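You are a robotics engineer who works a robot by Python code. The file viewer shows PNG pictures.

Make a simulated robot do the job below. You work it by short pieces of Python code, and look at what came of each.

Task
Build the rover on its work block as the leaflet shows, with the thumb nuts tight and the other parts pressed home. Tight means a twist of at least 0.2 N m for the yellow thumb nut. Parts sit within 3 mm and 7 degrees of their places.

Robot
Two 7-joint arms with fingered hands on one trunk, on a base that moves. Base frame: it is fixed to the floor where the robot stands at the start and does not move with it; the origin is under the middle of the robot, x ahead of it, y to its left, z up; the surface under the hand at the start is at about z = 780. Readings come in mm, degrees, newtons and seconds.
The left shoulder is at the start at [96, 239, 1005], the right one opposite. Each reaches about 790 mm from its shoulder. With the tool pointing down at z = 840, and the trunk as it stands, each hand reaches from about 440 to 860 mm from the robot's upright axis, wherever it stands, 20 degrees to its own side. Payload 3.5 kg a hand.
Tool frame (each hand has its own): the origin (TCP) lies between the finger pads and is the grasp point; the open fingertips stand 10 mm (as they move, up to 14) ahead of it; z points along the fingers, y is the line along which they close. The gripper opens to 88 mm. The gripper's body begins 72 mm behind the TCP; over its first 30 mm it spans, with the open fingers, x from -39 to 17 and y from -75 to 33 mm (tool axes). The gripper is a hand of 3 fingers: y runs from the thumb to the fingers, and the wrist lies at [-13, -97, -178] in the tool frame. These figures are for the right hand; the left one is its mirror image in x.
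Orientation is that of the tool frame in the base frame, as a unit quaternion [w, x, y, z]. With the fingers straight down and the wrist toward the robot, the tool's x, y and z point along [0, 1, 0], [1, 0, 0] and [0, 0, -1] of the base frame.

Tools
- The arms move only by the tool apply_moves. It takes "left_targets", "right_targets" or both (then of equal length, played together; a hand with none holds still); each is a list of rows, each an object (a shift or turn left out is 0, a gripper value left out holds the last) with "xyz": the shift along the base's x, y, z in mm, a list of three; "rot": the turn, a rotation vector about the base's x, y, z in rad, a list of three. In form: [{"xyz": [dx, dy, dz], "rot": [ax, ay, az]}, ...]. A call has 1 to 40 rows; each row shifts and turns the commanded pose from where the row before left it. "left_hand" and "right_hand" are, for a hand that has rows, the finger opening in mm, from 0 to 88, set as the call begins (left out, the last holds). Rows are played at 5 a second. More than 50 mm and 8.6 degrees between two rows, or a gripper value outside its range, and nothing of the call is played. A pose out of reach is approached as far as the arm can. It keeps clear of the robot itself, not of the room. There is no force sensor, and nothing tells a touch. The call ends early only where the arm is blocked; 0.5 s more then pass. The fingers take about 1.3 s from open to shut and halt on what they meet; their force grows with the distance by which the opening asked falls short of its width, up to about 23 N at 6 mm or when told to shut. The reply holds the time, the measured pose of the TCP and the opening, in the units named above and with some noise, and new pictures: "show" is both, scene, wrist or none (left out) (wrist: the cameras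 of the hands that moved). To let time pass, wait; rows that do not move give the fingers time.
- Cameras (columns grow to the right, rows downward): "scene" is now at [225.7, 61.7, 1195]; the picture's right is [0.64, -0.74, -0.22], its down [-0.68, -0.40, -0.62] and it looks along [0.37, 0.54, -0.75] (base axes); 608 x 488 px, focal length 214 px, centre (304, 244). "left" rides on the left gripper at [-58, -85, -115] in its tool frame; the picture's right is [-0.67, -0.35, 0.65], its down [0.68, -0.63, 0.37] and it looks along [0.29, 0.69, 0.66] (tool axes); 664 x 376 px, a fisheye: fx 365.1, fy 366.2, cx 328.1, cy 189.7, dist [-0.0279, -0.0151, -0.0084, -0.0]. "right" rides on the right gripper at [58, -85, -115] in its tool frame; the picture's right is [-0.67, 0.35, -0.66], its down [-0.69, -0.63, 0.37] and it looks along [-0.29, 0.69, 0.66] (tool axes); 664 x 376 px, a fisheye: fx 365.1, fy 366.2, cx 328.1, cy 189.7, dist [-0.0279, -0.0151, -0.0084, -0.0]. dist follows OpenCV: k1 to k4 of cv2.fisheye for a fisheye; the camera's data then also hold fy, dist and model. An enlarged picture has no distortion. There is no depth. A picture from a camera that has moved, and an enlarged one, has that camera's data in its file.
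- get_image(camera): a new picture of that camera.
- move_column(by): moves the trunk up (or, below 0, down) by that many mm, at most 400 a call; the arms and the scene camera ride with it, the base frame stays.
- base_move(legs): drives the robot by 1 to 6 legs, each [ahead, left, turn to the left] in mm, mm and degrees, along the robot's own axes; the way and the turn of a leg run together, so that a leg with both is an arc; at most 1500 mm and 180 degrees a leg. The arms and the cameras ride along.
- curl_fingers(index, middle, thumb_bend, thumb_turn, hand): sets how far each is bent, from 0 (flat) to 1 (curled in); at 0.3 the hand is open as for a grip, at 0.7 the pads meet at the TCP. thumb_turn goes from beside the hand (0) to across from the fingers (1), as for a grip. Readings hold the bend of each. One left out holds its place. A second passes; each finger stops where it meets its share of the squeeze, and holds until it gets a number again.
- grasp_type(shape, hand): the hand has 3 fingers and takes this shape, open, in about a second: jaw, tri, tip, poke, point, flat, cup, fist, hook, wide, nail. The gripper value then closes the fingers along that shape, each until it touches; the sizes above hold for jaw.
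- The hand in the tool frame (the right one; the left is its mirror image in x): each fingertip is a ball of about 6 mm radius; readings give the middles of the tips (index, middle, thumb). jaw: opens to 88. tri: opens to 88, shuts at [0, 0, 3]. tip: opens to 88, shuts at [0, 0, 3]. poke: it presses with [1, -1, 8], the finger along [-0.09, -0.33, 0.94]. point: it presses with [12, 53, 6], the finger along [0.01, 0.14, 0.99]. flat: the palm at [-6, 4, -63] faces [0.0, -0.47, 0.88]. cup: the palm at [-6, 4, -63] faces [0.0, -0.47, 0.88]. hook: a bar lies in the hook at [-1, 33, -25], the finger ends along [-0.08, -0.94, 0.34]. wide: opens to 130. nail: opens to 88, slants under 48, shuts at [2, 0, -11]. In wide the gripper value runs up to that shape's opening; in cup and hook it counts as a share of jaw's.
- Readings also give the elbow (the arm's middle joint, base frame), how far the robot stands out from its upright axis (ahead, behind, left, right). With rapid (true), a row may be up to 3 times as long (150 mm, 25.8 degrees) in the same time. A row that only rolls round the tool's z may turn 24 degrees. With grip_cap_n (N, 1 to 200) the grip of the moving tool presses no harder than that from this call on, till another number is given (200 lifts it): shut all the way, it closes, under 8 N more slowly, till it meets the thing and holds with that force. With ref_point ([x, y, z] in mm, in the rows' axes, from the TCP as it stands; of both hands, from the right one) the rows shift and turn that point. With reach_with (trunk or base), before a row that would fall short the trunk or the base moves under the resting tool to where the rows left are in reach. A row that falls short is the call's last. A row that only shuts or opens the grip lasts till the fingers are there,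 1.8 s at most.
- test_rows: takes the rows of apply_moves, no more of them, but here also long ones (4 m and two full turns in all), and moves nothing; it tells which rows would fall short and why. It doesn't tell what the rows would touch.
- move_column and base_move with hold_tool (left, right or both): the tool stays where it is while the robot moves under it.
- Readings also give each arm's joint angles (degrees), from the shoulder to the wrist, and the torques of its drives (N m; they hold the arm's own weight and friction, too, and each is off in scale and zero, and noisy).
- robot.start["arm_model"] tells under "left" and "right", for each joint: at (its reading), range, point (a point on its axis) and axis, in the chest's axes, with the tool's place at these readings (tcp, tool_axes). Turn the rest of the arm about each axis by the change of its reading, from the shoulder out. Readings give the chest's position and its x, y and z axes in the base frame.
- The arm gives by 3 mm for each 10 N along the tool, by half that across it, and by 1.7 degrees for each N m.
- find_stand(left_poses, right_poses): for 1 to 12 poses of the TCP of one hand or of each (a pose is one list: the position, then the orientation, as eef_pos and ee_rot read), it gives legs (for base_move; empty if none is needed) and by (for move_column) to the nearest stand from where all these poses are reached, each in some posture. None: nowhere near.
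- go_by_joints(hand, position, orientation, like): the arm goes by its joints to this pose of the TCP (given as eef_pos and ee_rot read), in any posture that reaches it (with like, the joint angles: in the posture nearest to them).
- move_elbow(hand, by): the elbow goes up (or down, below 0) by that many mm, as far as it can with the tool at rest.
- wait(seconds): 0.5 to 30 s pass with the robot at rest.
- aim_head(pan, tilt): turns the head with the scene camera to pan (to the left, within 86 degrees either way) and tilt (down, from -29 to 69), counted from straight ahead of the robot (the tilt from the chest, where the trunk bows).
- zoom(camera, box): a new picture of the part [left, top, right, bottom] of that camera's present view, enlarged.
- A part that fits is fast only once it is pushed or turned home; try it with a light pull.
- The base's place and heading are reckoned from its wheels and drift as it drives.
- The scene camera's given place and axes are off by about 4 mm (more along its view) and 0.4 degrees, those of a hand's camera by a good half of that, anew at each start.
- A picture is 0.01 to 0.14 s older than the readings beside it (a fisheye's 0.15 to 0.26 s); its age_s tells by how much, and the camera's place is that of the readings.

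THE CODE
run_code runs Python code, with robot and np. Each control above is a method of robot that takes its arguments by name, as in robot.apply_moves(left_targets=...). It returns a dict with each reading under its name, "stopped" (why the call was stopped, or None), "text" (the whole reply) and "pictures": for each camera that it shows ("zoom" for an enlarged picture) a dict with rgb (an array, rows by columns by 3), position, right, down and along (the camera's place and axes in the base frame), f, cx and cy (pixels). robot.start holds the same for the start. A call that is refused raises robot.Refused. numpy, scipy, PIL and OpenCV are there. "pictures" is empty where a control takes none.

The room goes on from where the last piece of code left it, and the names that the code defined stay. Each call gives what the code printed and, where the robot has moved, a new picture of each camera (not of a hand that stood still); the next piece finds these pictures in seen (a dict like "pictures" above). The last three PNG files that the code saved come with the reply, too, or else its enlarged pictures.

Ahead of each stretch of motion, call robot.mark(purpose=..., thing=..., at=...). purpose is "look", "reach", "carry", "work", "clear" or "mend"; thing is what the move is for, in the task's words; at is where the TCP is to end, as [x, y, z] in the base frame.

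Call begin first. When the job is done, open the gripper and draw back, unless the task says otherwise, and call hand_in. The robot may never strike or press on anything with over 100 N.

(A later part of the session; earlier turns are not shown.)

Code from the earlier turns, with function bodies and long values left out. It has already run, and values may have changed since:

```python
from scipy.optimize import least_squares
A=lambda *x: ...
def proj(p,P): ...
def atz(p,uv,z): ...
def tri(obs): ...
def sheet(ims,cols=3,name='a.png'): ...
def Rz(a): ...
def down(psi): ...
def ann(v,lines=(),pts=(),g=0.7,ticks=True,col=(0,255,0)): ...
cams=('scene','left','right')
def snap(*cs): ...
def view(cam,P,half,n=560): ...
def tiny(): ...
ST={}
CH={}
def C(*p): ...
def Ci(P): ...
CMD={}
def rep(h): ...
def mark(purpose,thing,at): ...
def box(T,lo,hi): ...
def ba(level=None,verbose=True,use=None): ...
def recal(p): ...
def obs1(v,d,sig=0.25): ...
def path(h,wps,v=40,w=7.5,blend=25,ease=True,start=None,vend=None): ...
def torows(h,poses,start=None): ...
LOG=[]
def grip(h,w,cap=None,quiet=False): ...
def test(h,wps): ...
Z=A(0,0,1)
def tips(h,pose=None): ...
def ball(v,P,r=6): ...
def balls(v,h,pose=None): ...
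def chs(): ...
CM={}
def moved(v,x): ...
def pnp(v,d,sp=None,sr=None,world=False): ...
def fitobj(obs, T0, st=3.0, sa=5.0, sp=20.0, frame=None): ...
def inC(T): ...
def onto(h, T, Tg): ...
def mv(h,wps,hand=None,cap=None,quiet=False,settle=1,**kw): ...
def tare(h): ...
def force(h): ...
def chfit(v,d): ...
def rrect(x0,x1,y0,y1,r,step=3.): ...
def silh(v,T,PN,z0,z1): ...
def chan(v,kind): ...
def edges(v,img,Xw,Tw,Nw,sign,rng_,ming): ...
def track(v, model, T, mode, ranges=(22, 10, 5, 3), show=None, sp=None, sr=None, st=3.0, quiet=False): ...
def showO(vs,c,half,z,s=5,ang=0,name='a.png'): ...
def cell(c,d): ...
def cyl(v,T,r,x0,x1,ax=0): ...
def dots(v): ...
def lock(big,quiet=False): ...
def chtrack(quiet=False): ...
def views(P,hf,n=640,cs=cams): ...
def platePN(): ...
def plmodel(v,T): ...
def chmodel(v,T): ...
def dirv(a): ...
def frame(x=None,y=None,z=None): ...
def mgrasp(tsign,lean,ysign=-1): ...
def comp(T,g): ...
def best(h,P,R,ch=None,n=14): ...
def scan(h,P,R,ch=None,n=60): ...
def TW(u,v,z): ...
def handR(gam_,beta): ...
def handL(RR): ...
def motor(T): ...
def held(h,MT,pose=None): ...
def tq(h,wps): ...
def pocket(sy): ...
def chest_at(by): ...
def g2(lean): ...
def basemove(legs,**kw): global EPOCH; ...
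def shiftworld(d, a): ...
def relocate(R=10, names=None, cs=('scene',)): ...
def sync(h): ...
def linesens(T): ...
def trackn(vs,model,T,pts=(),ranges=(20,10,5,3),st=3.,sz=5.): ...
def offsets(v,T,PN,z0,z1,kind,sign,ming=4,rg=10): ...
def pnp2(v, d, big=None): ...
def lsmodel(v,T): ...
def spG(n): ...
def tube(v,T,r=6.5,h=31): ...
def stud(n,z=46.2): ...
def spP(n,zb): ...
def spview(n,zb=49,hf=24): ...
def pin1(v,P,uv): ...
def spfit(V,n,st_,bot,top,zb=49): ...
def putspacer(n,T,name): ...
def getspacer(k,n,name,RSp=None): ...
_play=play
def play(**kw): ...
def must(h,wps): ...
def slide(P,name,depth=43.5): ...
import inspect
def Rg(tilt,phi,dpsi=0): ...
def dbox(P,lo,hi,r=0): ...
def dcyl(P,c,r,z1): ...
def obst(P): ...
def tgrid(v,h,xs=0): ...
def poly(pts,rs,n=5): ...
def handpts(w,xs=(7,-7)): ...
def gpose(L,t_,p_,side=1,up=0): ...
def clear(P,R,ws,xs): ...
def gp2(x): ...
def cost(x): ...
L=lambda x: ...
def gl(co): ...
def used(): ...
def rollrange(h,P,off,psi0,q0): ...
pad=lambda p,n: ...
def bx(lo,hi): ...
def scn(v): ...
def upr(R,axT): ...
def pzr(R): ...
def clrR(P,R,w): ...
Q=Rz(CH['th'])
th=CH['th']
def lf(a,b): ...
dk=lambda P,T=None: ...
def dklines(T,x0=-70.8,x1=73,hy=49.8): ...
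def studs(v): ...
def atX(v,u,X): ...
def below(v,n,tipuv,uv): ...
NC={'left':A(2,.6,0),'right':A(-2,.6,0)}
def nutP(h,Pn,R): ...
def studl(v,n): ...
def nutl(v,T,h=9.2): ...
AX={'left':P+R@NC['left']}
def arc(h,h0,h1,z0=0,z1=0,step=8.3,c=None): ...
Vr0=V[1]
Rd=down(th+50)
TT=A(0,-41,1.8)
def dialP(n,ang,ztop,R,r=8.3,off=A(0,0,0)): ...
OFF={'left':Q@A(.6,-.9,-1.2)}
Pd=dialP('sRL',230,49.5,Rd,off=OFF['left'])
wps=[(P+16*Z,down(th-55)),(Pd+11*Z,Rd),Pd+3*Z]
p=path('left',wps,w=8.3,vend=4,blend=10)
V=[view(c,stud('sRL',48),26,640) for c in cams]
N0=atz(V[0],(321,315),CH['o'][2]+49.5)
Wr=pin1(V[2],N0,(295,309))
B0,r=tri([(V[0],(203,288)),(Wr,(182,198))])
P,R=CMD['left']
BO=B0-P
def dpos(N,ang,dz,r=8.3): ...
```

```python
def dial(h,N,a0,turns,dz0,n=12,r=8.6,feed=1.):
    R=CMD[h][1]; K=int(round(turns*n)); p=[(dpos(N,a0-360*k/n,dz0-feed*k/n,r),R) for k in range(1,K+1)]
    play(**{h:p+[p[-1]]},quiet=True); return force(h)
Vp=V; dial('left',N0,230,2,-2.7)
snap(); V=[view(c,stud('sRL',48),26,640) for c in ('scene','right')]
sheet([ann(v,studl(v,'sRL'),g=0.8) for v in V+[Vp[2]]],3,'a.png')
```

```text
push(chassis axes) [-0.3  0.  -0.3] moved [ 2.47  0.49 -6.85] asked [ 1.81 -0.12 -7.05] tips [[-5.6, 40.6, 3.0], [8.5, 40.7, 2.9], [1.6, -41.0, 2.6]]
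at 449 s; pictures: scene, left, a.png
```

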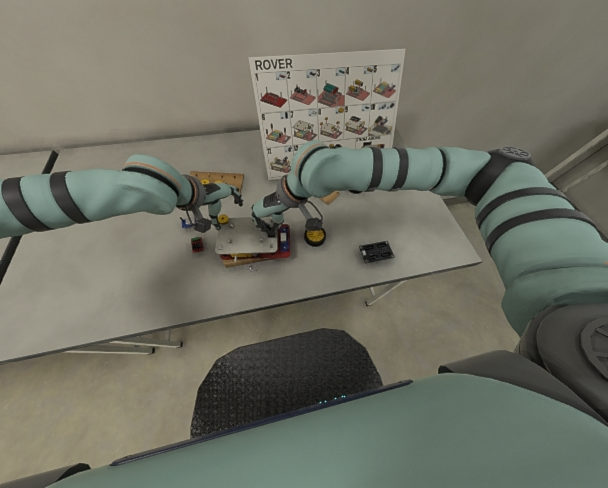

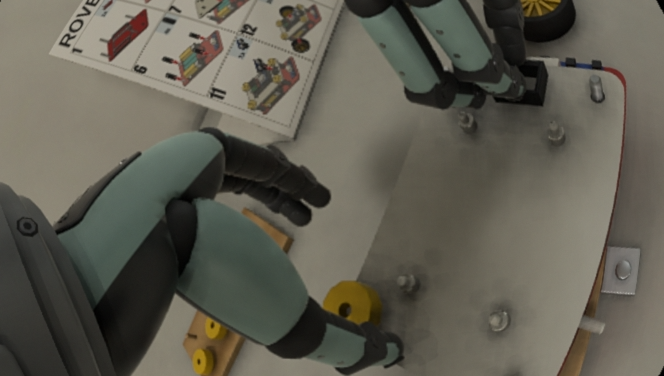

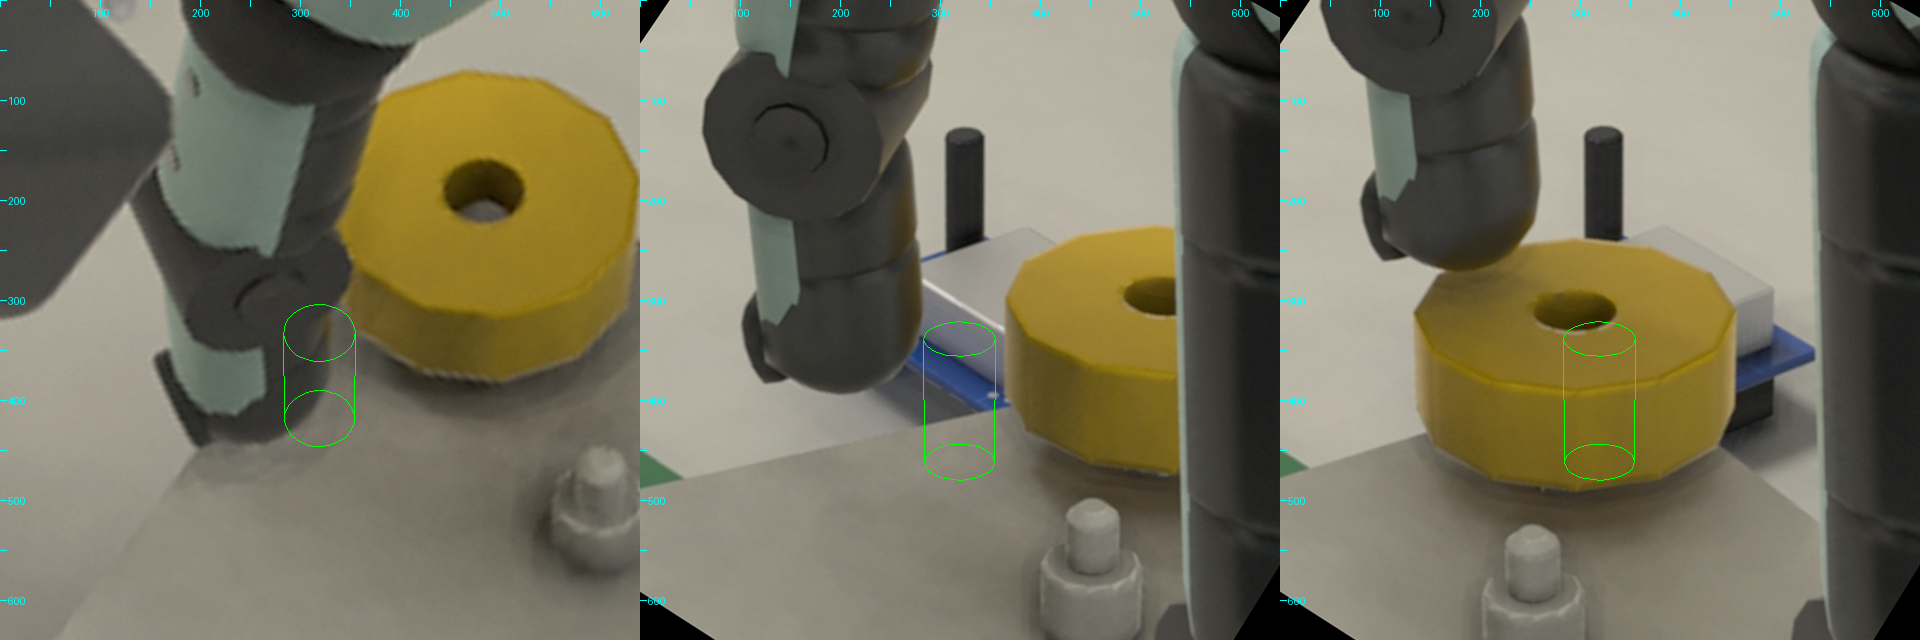

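```python
force('right'); snap()
v1=view('scene',C(10,0,25),105,1000); v2=view('right',C(0,-10,25),100,1000)
o0=A(288.6,629.1,CH['o'][2]); t0=-70.03
for sh,an in ((A(-.4,-1,0),.08),(A(-1.14,1.36,0),.24)): o0=Rz(an)@(o0-A(300,400,0))+A(300,400,0)+sh; t0+=an
HOME=dict(o=o0,th=t0); print(HOME,CH,Ci(o0))
blk=lambda:box((Rz(HOME['th']),HOME['o']),(-65.5,-41.5,-29.5),(63,41.5,-3))
sheet([ann(v,[(l,(255,255,0)) for l in blk()],g=0.8) for v in (v1,v2)],2,'a.png')
```

```text
push(chassis axes) [-1.   0.6  0.2] moved [ 0.56  1.09 -5.22] asked [ 0.  0. -6.] tips [[5.2, 6.6, 3.3], [-9.7, 6.5, 2.5], [-0.3, -8.0, 2.3]]
{'o': array([285.78, 629.39, 811.02]), 'th': -69.71000000000001} {'th': np.float64(-70.68231905809165), 'o': array([289.63, 626.76, 811.02])} [-3.76 -2.76  0.  ]
at 449 s; pictures: a.png
```

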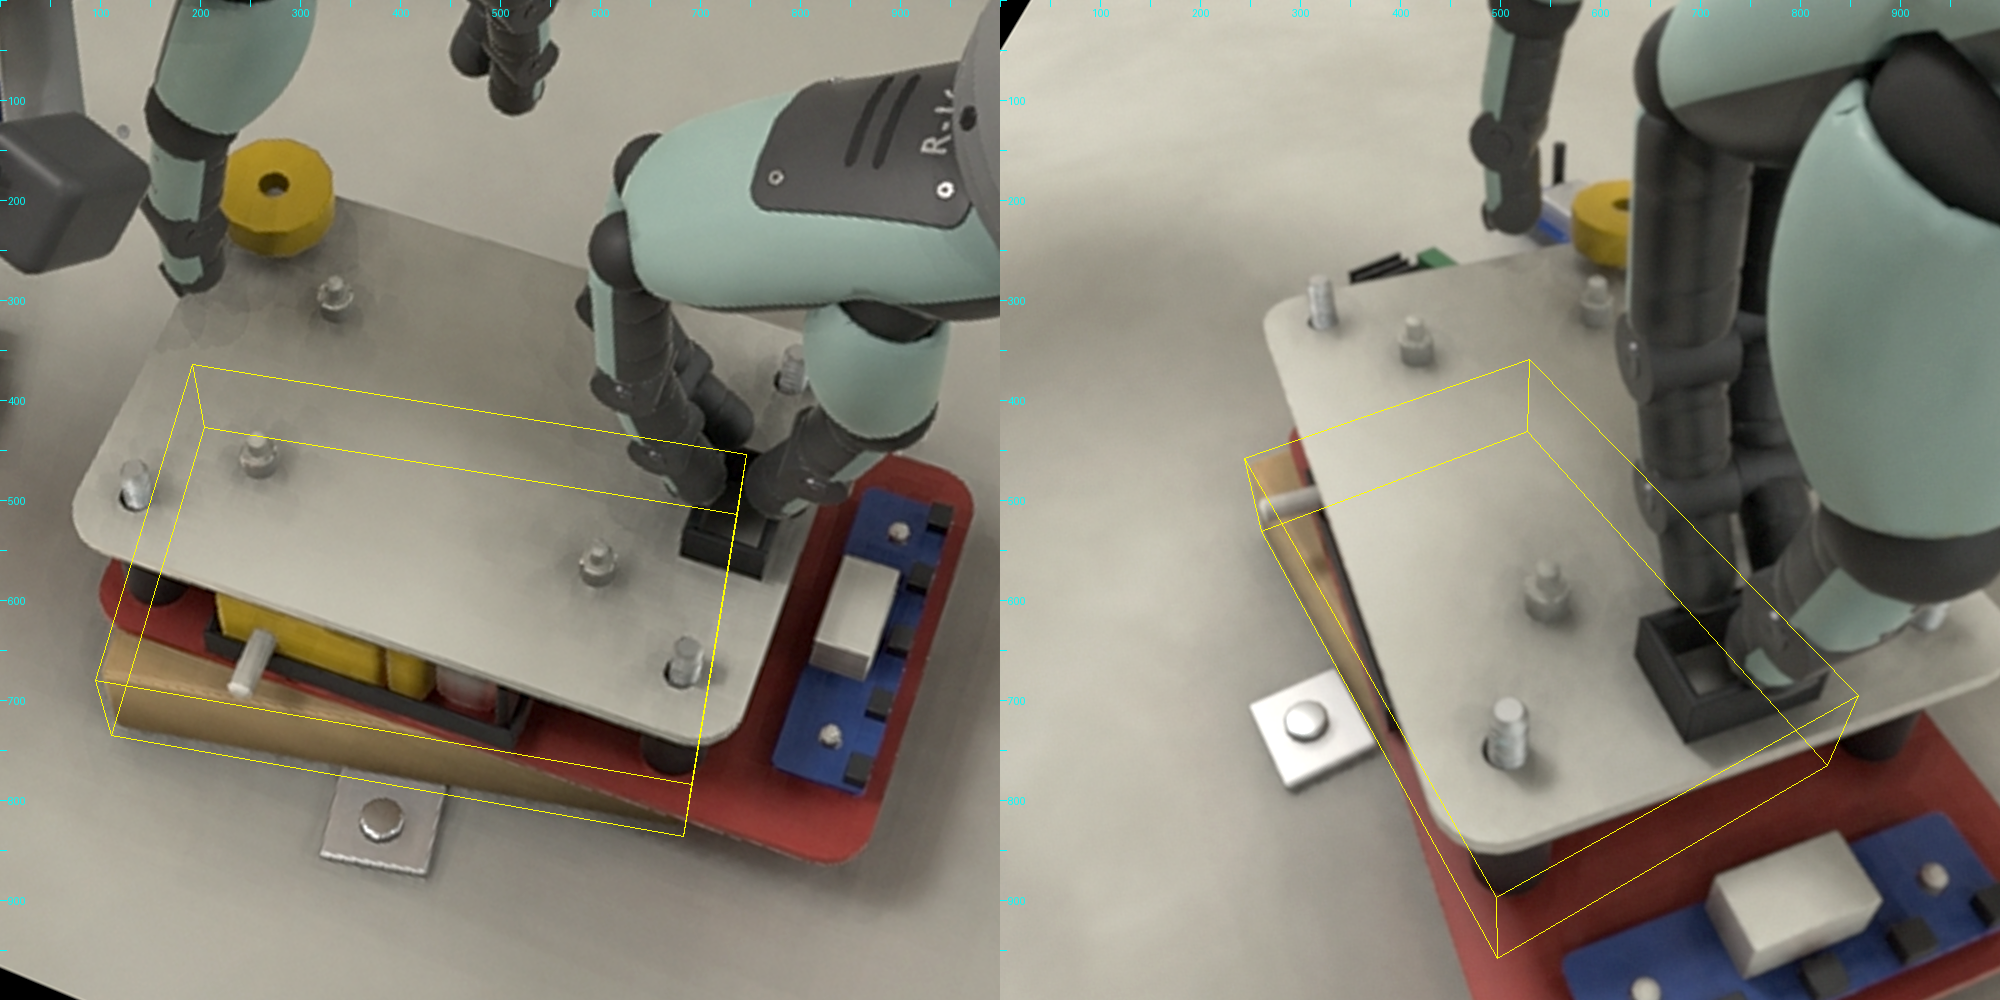

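```python
def chfit(v,d):
    X=A([CM[k] if isinstance(k,str) else k for k in d]); U=A(list(d.values()))
    s=least_squares(lambda x:(proj(v,X@Rz(x[2]).T+A(x[0],x[1],CH['o'][2]))-U).ravel(),[*CH['o'][:2],CH['th']]); CH['o']=A(*s.x[:2],CH['o'][2]); CH['th']=s.x[2]
    print('chassis vs home',(CH['o']-HOME['o'])@Rz(HOME['th']),round(CH['th']-HOME['th'],2),'px',np.abs(s.fun).reshape(-1,2).max(1).round(1))
sock0=C(60,0,0)
chfit(v1,{'sRR':(133,470),'sFR':(689,648),'sFL':(796,353),(-58.7,36.7,49.5):(273,184),'pR':(830,733),'pL':(899,529)})
Q=Rz(CH['th']); th=CH['th']; QH=Rz(HOME['th']); HOME['o']=HOME['o']+QH@A(0,1,0); CHm=lambda x,y,z:HOME['o']+QH@A(x,y,z)
print('socket now/home',(C(60,0,0)-CHm(60,0,0))@QH,(sock0-CHm(60,0,0))@QH)
OFF={'left':Q@A(1.0,-.9,-1.2)}
P,R=CMD['left']; Rg_=down(th+55); Pg=nutP('left',stud('sRL',49.3)+OFF['left'],Rg_); print(Ci(Pg))
wps=[P+9*Z,(Pg+14*Z,Rg_),Pg]; must('left',wps); mark('mend','chassis',Pg)
p=path('left',wps,v=14,vend=3,blend=5); k=next(i for i,(a_,b) in enumerate(p) if a_[2]>P[2]+6)
play(left=p[:k+1],quiet=True); play(left=p[k+1:-3],lh=36,quiet=True); play(left=p[-3:]+[p[-1]],quiet=True)
grip('left',16,cap=10); print(ST['left_fingertips'])
snap(); V=[view(c,stud('sRL',46),30,640) for c in cams]
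sheet([ann(v,studl(v,'sRL'),g=0.8) for v in V],3,'a.png')
```

```text
chassis vs home [6.22 9.91 0.  ] -9.28 px [1.4 2.  1.2 4.5 0.7 1.9]
socket now/home [ 5.43 -0.76  0.  ] [3.79 0.68 0.  ]
[-55.06  34.69  48.1 ]
left t 453.5 at [319.4 690.1 858.8] err [-1.36  2.43 -0.32] rot [-0.06  0.51  0.16] w 20.7 q [ 79  62 -78 118  71 -56  56] elb [  48.  947. 1106.] trunk -198.0
[[-5.1, 13.8, 3.1], [9.0, 15.9, 2.4], [-0.7, -16.1, 1.8]]
at 454 s; pictures: scene, left, a.png
```

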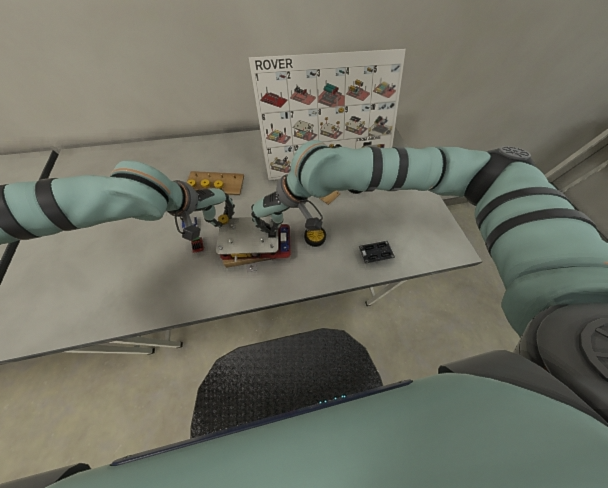

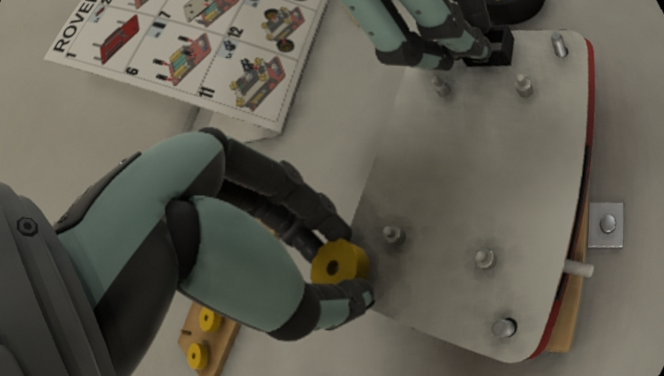

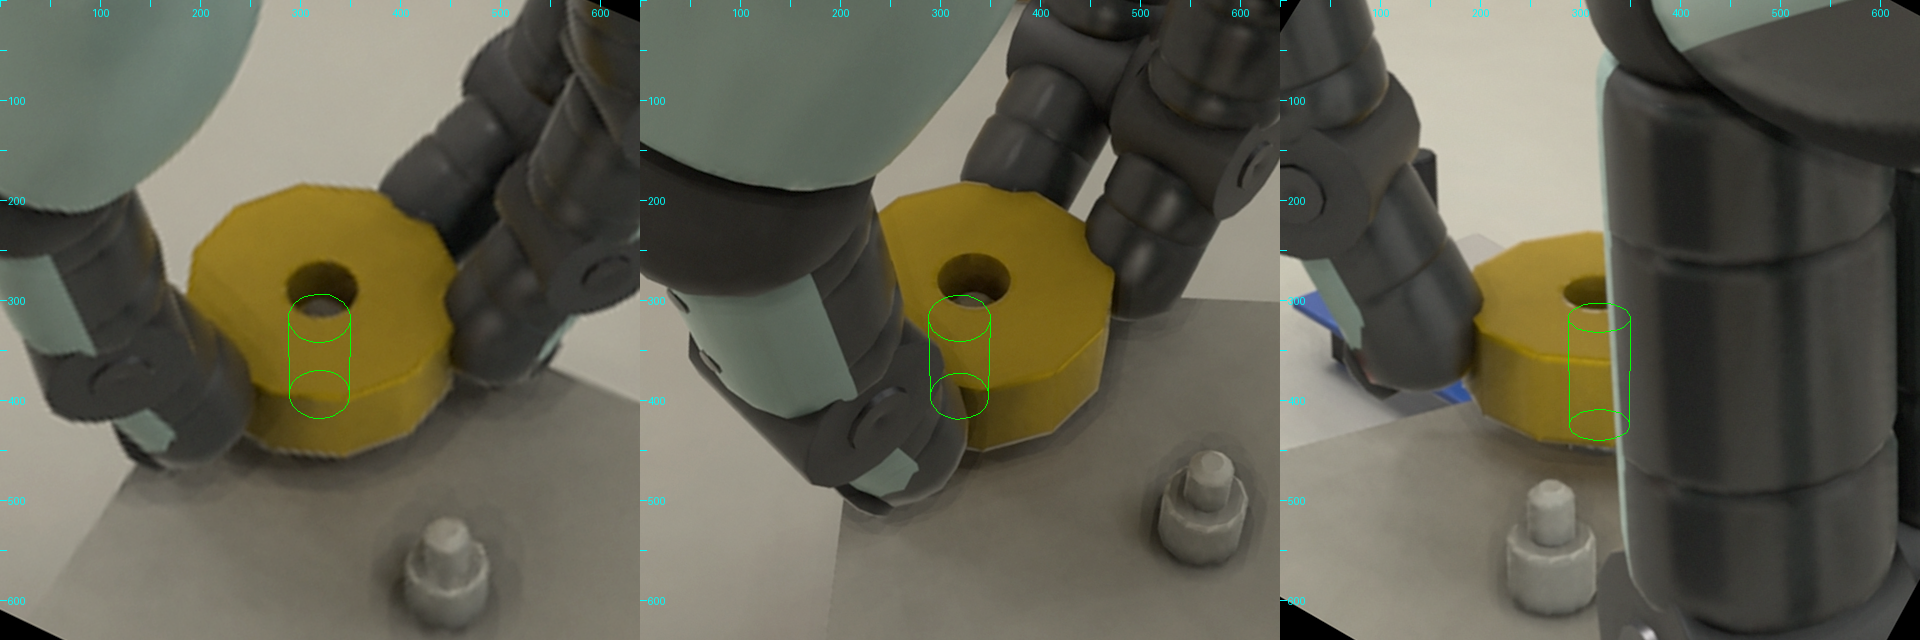

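```python
P,R=CMD['left']; c0=P+R@NC['left']; c1=c0+CHm(-58.7,36.7,0)-stud('sRL',0); Pr,Rr=CMD['right']; Pr1=Pr+QH@A(-4.2,-.7,-1.0)
h0=55+th-HOME['th']; CH['o']=HOME['o'].copy(); CH['th']=HOME['th']; Q=Rz(CH['th']); th=CH['th']
s_=(.12,.32,.56,.8,.94,1); pl=[(nutP('left',c0+(c1-c0)*s-.6*s*Z,R),R) for s in s_]; pr=[(Pr+(Pr1-Pr)*s-(1-s)*Z,Rr) for s in s_]
AX['left']=c1-.6*Z; pl+=arc('left',h0,-88,0,-1.2); must('left',pl[::3]+[pl[-1]])
mark('mend','chassis',pl[5][0]); play(left=pl[:6],right=pr,quiet=True); mark('work','thumb nut',pl[-1][0]); play(left=pl[6:]+[pl[-1]]); print(ST['left_fingertips'])
snap(); V=[view(c,stud('sRL',46),30,640) for c in cams]; v1=view('scene',C(10,0,25),105,1000)
sheet([ann(v,studl(v,'sRL'),g=0.8) for v in V],3,'a.png'); sheet([ann(v1,dklines((Q,C(0,0,34.5))),g=.8)],1,'b.png')
```

```text
left t 459.1 at [298.  700.1 858.4] err [-0.48  1.37  1.08] rot [ 0.06  0.1  -0.02] w 18.3 q [  86   38  -78   75  161 -126  -79] elb [ 143.  860. 1090.] trunk -198.0
[[-4.8, 13.2, 3.0], [8.8, 15.1, 2.8], [-0.4, -16.1, 2.5]]
at 459 s; pictures: scene, right, left, a.png, b.png
```

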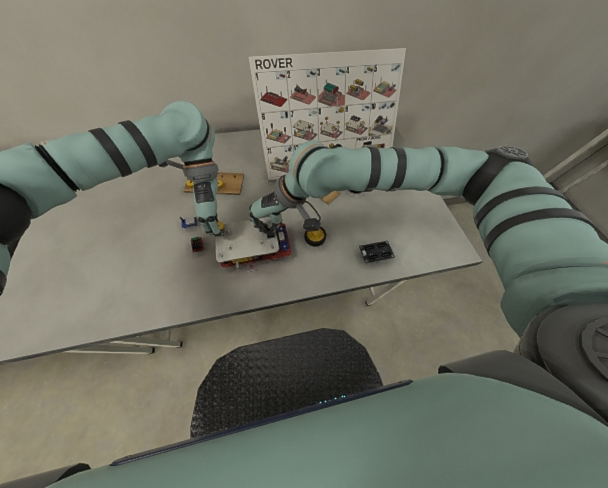

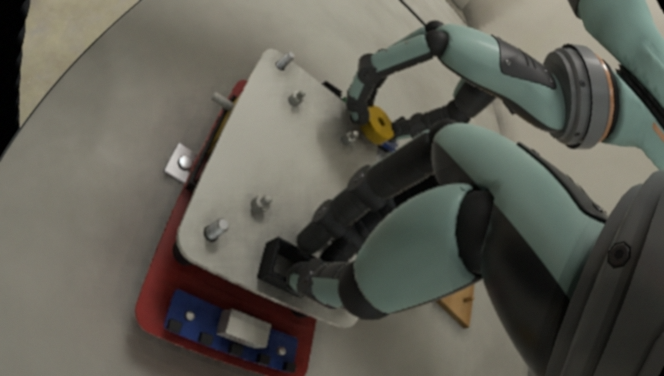

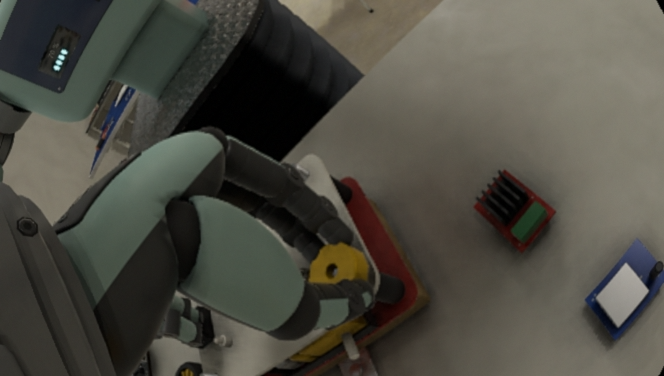

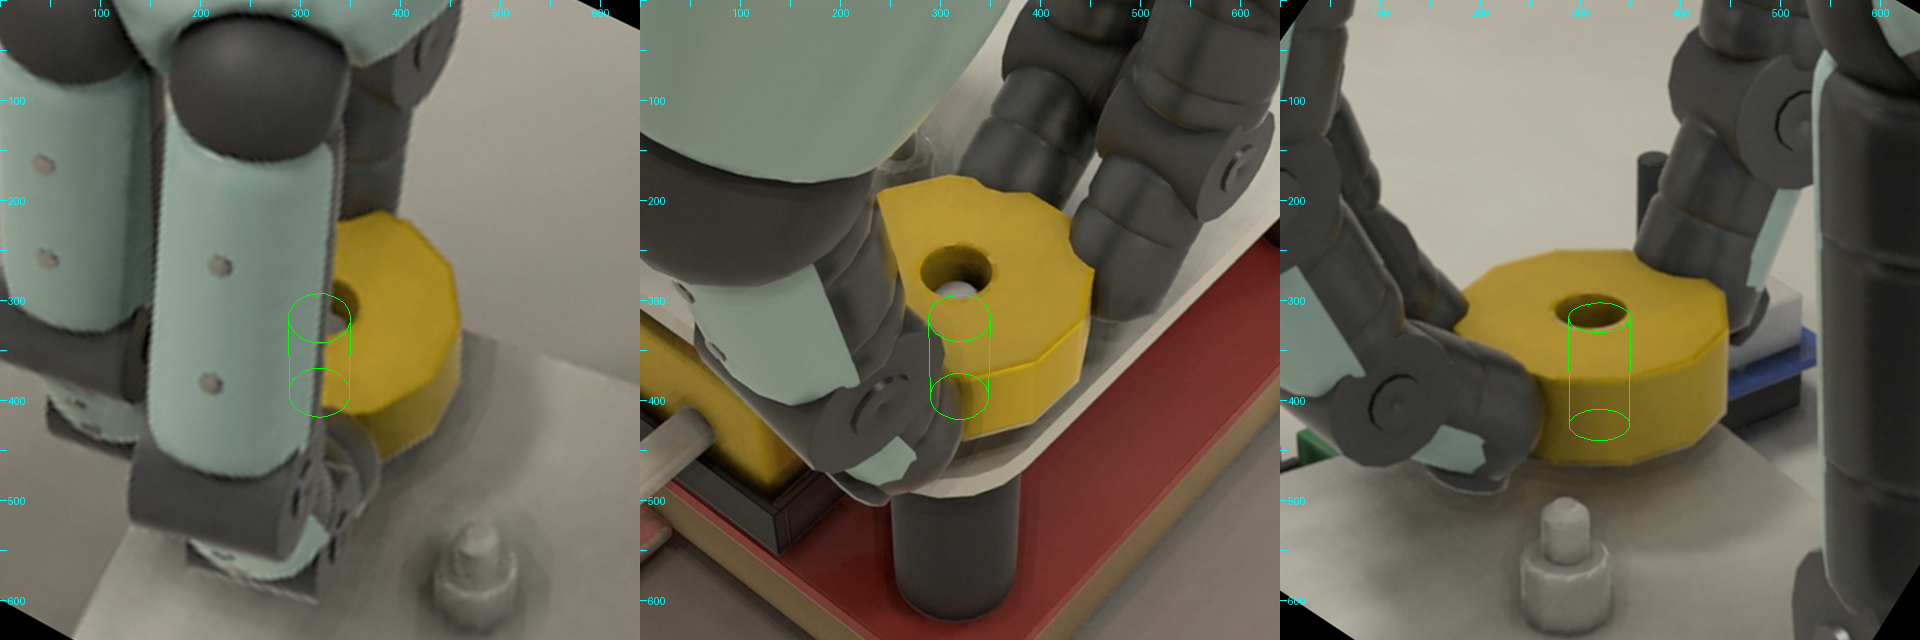

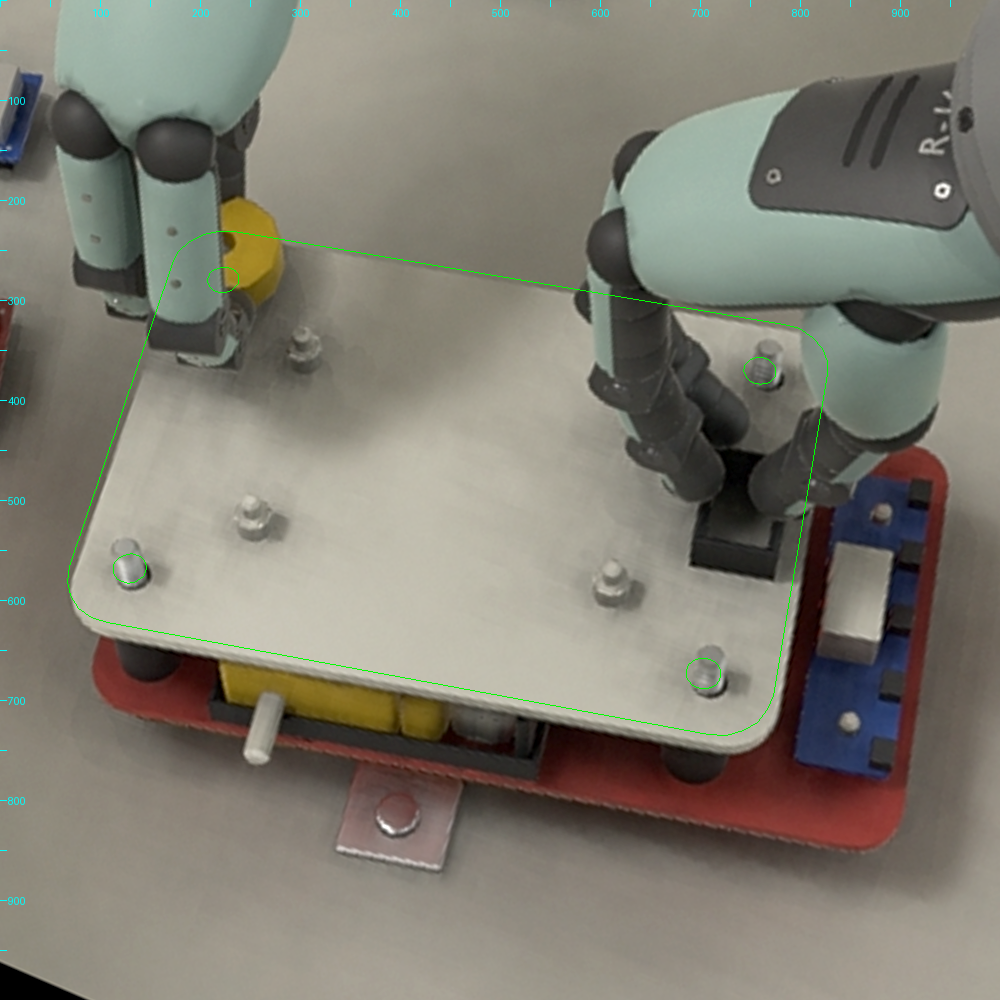

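```python
def sarc(h,h0,h1,zf,step=16):
    n=int(np.ceil(abs(h1-h0)/step))+2; w=np.r_[.35,.75,np.ones(n-4),.75,.35]; s=np.cumsum(w)/w.sum()
    return [(nutP(h,A(*AX[h][:2],CH['o'][2]+zf(t)),down(th+h0+(h1-h0)*t)),down(th+h0+(h1-h0)*t)) for t in s]
HR={'left':(85,-88)}; ZG={'left':49.2}; PUSH=1.1
def back(hs,hnow=None,lift=3.5,op=33,step=19):
    kw={}
    for h in hs:
        z0=CMD[h][0][2]-CH['o'][2]; a=hnow[h] if hnow else HR[h][1]
        kw[h]=[CMD[h],(CMD[h][0]+lift*.5*Z,CMD[h][1])]+sarc(h,a,HR[h][0],lambda t:ZG[h]+lift*min(1,(1-t)*12),step); kw[h[0]+'h']=op
    play(**kw,cap=200,quiet=True,rapid=True)
def turn(hs,cap=10,cl=16,step=16,push=None):
    kw={}; pu=PUSH if push is None else push
    for h in hs:
        kw[h]=[CMD[h]]*3+sarc(h,*HR[h],lambda t:ZG[h]-pu*min(1,.5+t),step); kw[h[0]+'h']=cl
    play(**kw,cap=cap,quiet=True,rapid=True); print(ST['t'],[(h,ST[h+'_fingertips'],ST[h+'_joint torques'][4:]) for h in hs])
print(Ci(AX['left'])); mark('work','thumb nut',stud('sRL',48)); ims=[ann(V[2],[],g=.8)]
for i in range(2):
    back(['left']); turn(['left']); snap('right'); ims.append(ann(view('right',stud('sRL',46),30,640),[],g=.8))
sheet(ims,3,'a.png')
```

```text
[-57.86  35.65  47.5 ]
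468.8 [('left', [[-5.3, 13.7, 3.1], [8.8, 15.2, 2.7], [0.1, -16.1, 1.7]], [0.19, -0.21, 0.05])]
477.1 [('left', [[-5.4, 15.4, 2.8], [10.0, 14.5, 1.9], [-1.5, -16.4, 1.7]], [-0.31, -0.34, 0.1])]
at 477 s; pictures: scene, a.png
```

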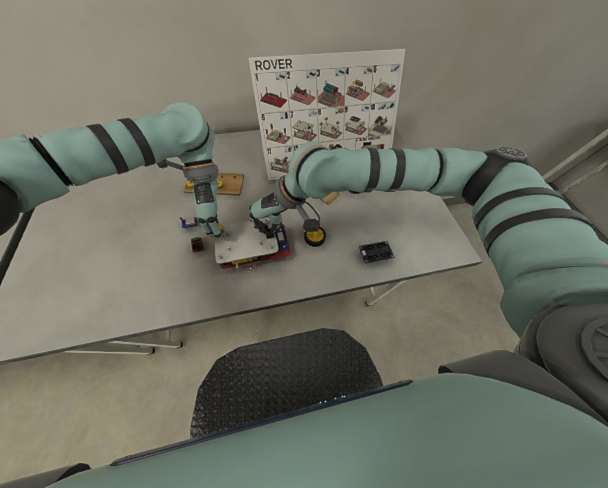

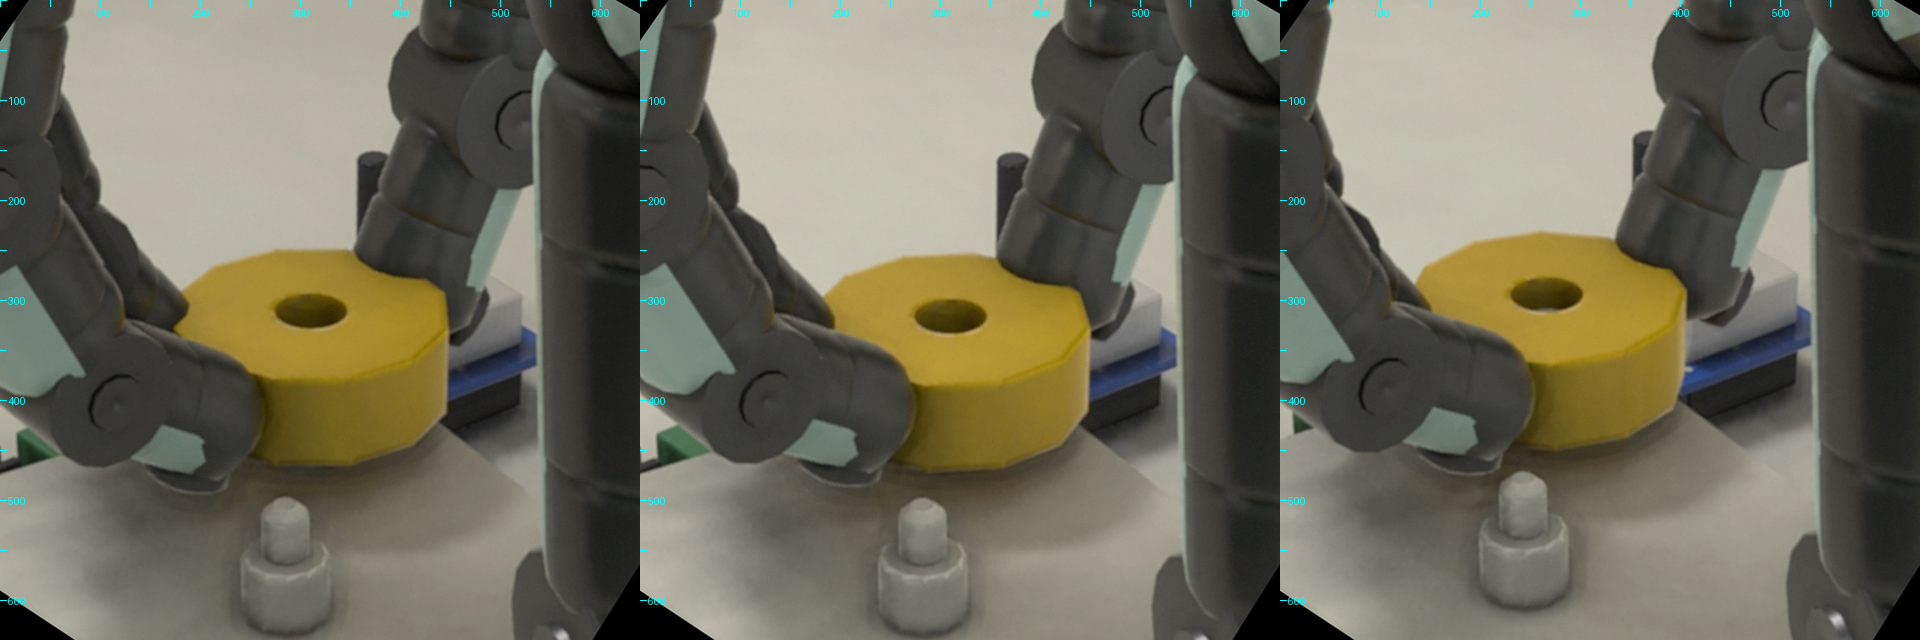

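```python
for r in LOG[-5:]: print(r['t'],Ci(A(r['left_eef_pos'])),np.round(r['left_joint angles']),r['trunk travel left (down, up)'],Ci(A(r['right_eef_pos'])),r['left_elbow'])
print(Ci(CMD['left'][0])); snap(); v1=view('scene',C(10,0,25),105,1000)
sheet([ann(v1,dklines((Q,C(0,0,34.5))),g=.8),ann(view('right',stud('sRL',46),30,640),[],g=.8)],2,'b.png')
```

```text
459.1 [-62.09  34.98  47.38] [  86.   38.  -78.   75.  161. -126.  -79.] [-198.0, 256.0] [57.47  0.48 51.58] [143.4, 859.7, 1089.5]
463.9 [-56.7   35.12  50.08] [ 82.  56. -82. 126.  68. -92. 120.] [-198.0, 256.0] [57.42 -1.1  52.38] [73.0, 931.4, 1103.3]
468.8 [-61.72  33.67  49.28] [  88.   39.  -81.   75.  161. -122.  -82.] [-198.0, 256.0] [58.35 -0.59 51.78] [140.3, 860.0, 1104.1]
472.8 [-55.88  35.03  48.88] [ 87.  57. -87. 127.  67. -89. 122.] [-198.0, 256.0] [58.   -0.68 52.18] [76.2, 930.0, 1120.6]
477.1 [-61.71  32.81  47.78] [  89.   39.  -83.   75.  162. -120.  -83.] [-198.0, 256.0] [58.34 -0.91 51.38] [143.8, 859.7, 1104.7]
[-60.64  34.95  48.1 ]
at 477 s; pictures: b.png
```

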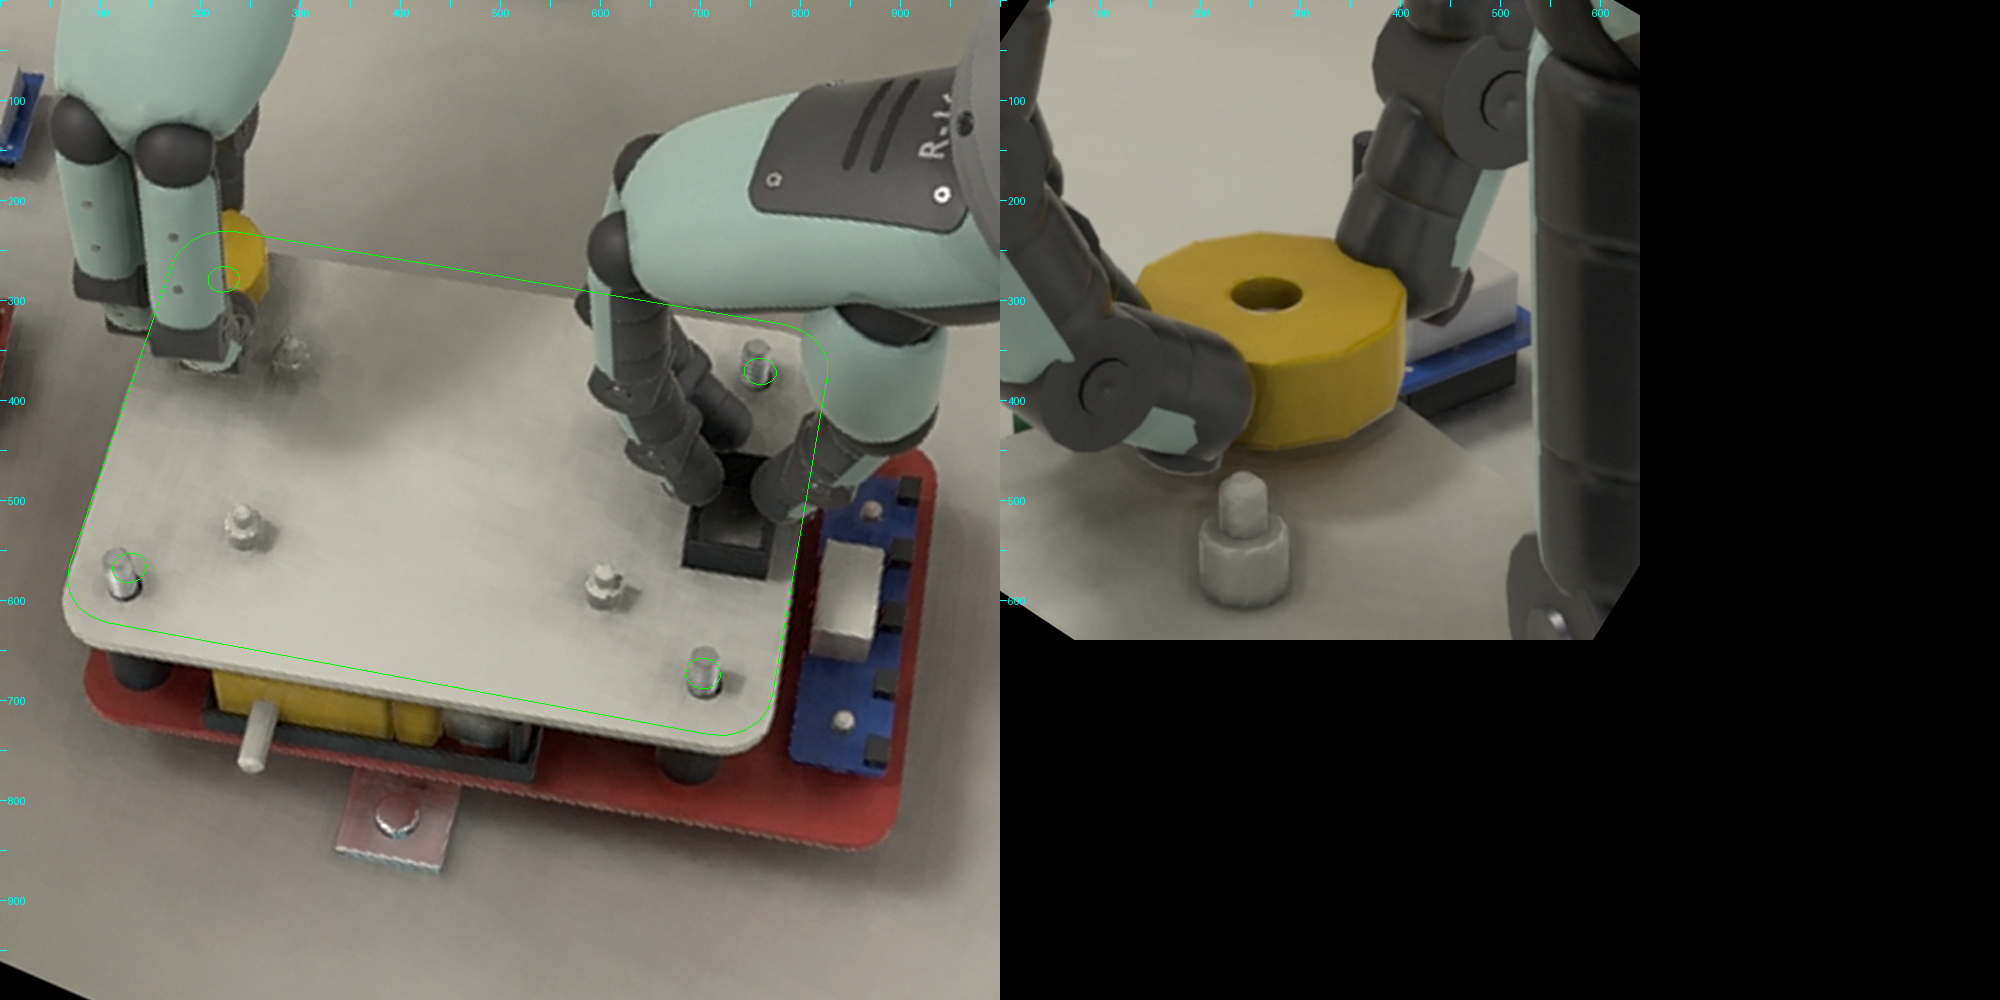

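```python
chfit(v1,{'sRR':(117,557),'sFR':(704,656),'sFL':(757,349),'pR':(843,719),'pL':(872,508)}); Q=Rz(CH['th']); th=CH['th']
TOP={'sRL':48.6}; NT={'left':A(2.1,.8,0),'right':A(-2.1,.8,0)}; NC0=dict(NC); NC.update(NT)
OFF={'left':Q@A(1.2,-.6,0)}; AX['left']=stud('sRL',0)+OFF['left']; print(Ci(AX['left']))
def at_(h,hd,z): R=down(th+hd); return (nutP(h,A(*AX[h][:2],CH['o'][2]+z),R),R)
mark('work','thumb nut',stud('sRL',53)); hn=-88+HOME['th']-th; P,R=CMD['left']; zt=TOP['sRL']
play(left=[(P,R),(P+3*Z,R),(P+8*Z,R),at_('left',hn+5,zt+11)],lh=31,cap=200,quiet=True)
play(left=sarc('left',hn+5,85,lambda t:zt+11,16)+[at_('left',85,zt+9)],lh=13,rapid=True,quiet=True); tare('left')
play(left=[at_('left',85,zt+z_) for z_ in (6.5,4.5,4,4)],quiet=True); force('left')
snap(); V=[view(c,stud('sRL',46),30,640) for c in ('left','right')]
sheet([ann(v,[],g=0.8) for v in V],3,'a.png')
```

```text
chassis vs home [-0.65 -3.28  0.  ] 0.98 px [0.5 1.1 0.6 0.8 1.1]
[-57.5  36.1   0. ]
  push(chassis axes) [ 0.5 -1.7 -9.5] moved [ 0.89  0.84 -0.83] asked [ 0.  0. -5.] tips [[-5.0, 12.3, 3.0], [9.4, 12.1, 3.3], [0.2, -13.2, 2.2]]
at 483 s; pictures: scene, left, a.png
```

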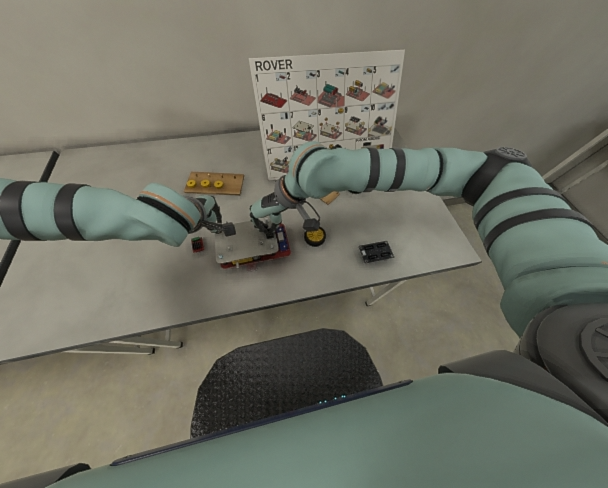

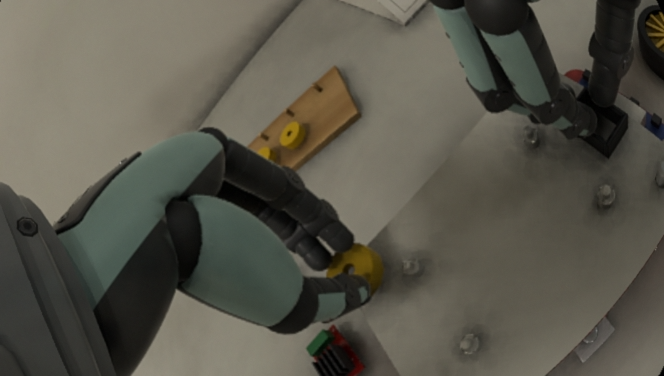

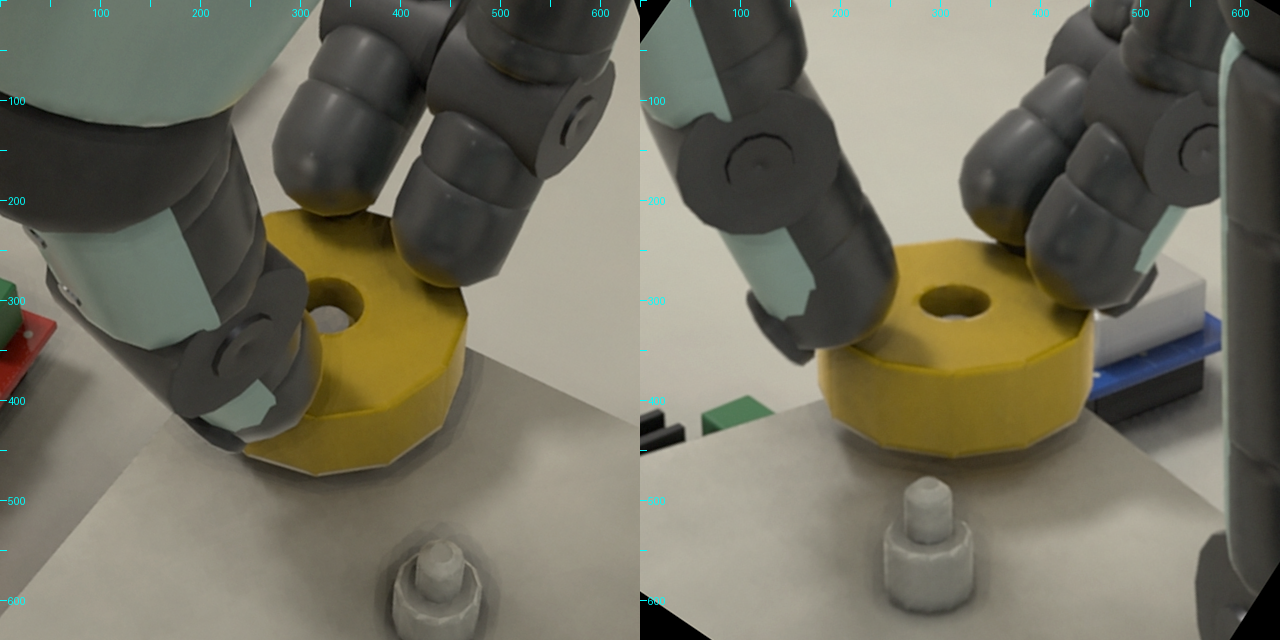

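```python
V0r=V[1]; play(left=sarc('left',85,-88,lambda t:zt+4.2-.5*t,14)+[at_('left',-88,zt+3.7)],rapid=True); print(ST['left_fingertips'],ST['left_joint torques'])
snap(); V=[view(c,stud('sRL',46),30,640) for c in ('left','right')]
sheet([ann(v,[],g=0.8) for v in V+[V0r]],3,'a.png')
```

```text
left t 487.1 at [295.5 699.3 865.7] err [-0.61  1.16  2.38] rot [0.  0.  0.4] w 12.2 q [  92   40  -86   76  164 -118  -84] elb [ 144.  861. 1118.] trunk -198.0
[[-5.0, 12.3, 3.0], [9.4, 12.1, 3.3], [0.2, -13.2, 2.2]] [10.97, 3.24, 2.53, 0.28, -0.15, -0.18, 0.05]
at 487 s; pictures: scene, left, a.png
```

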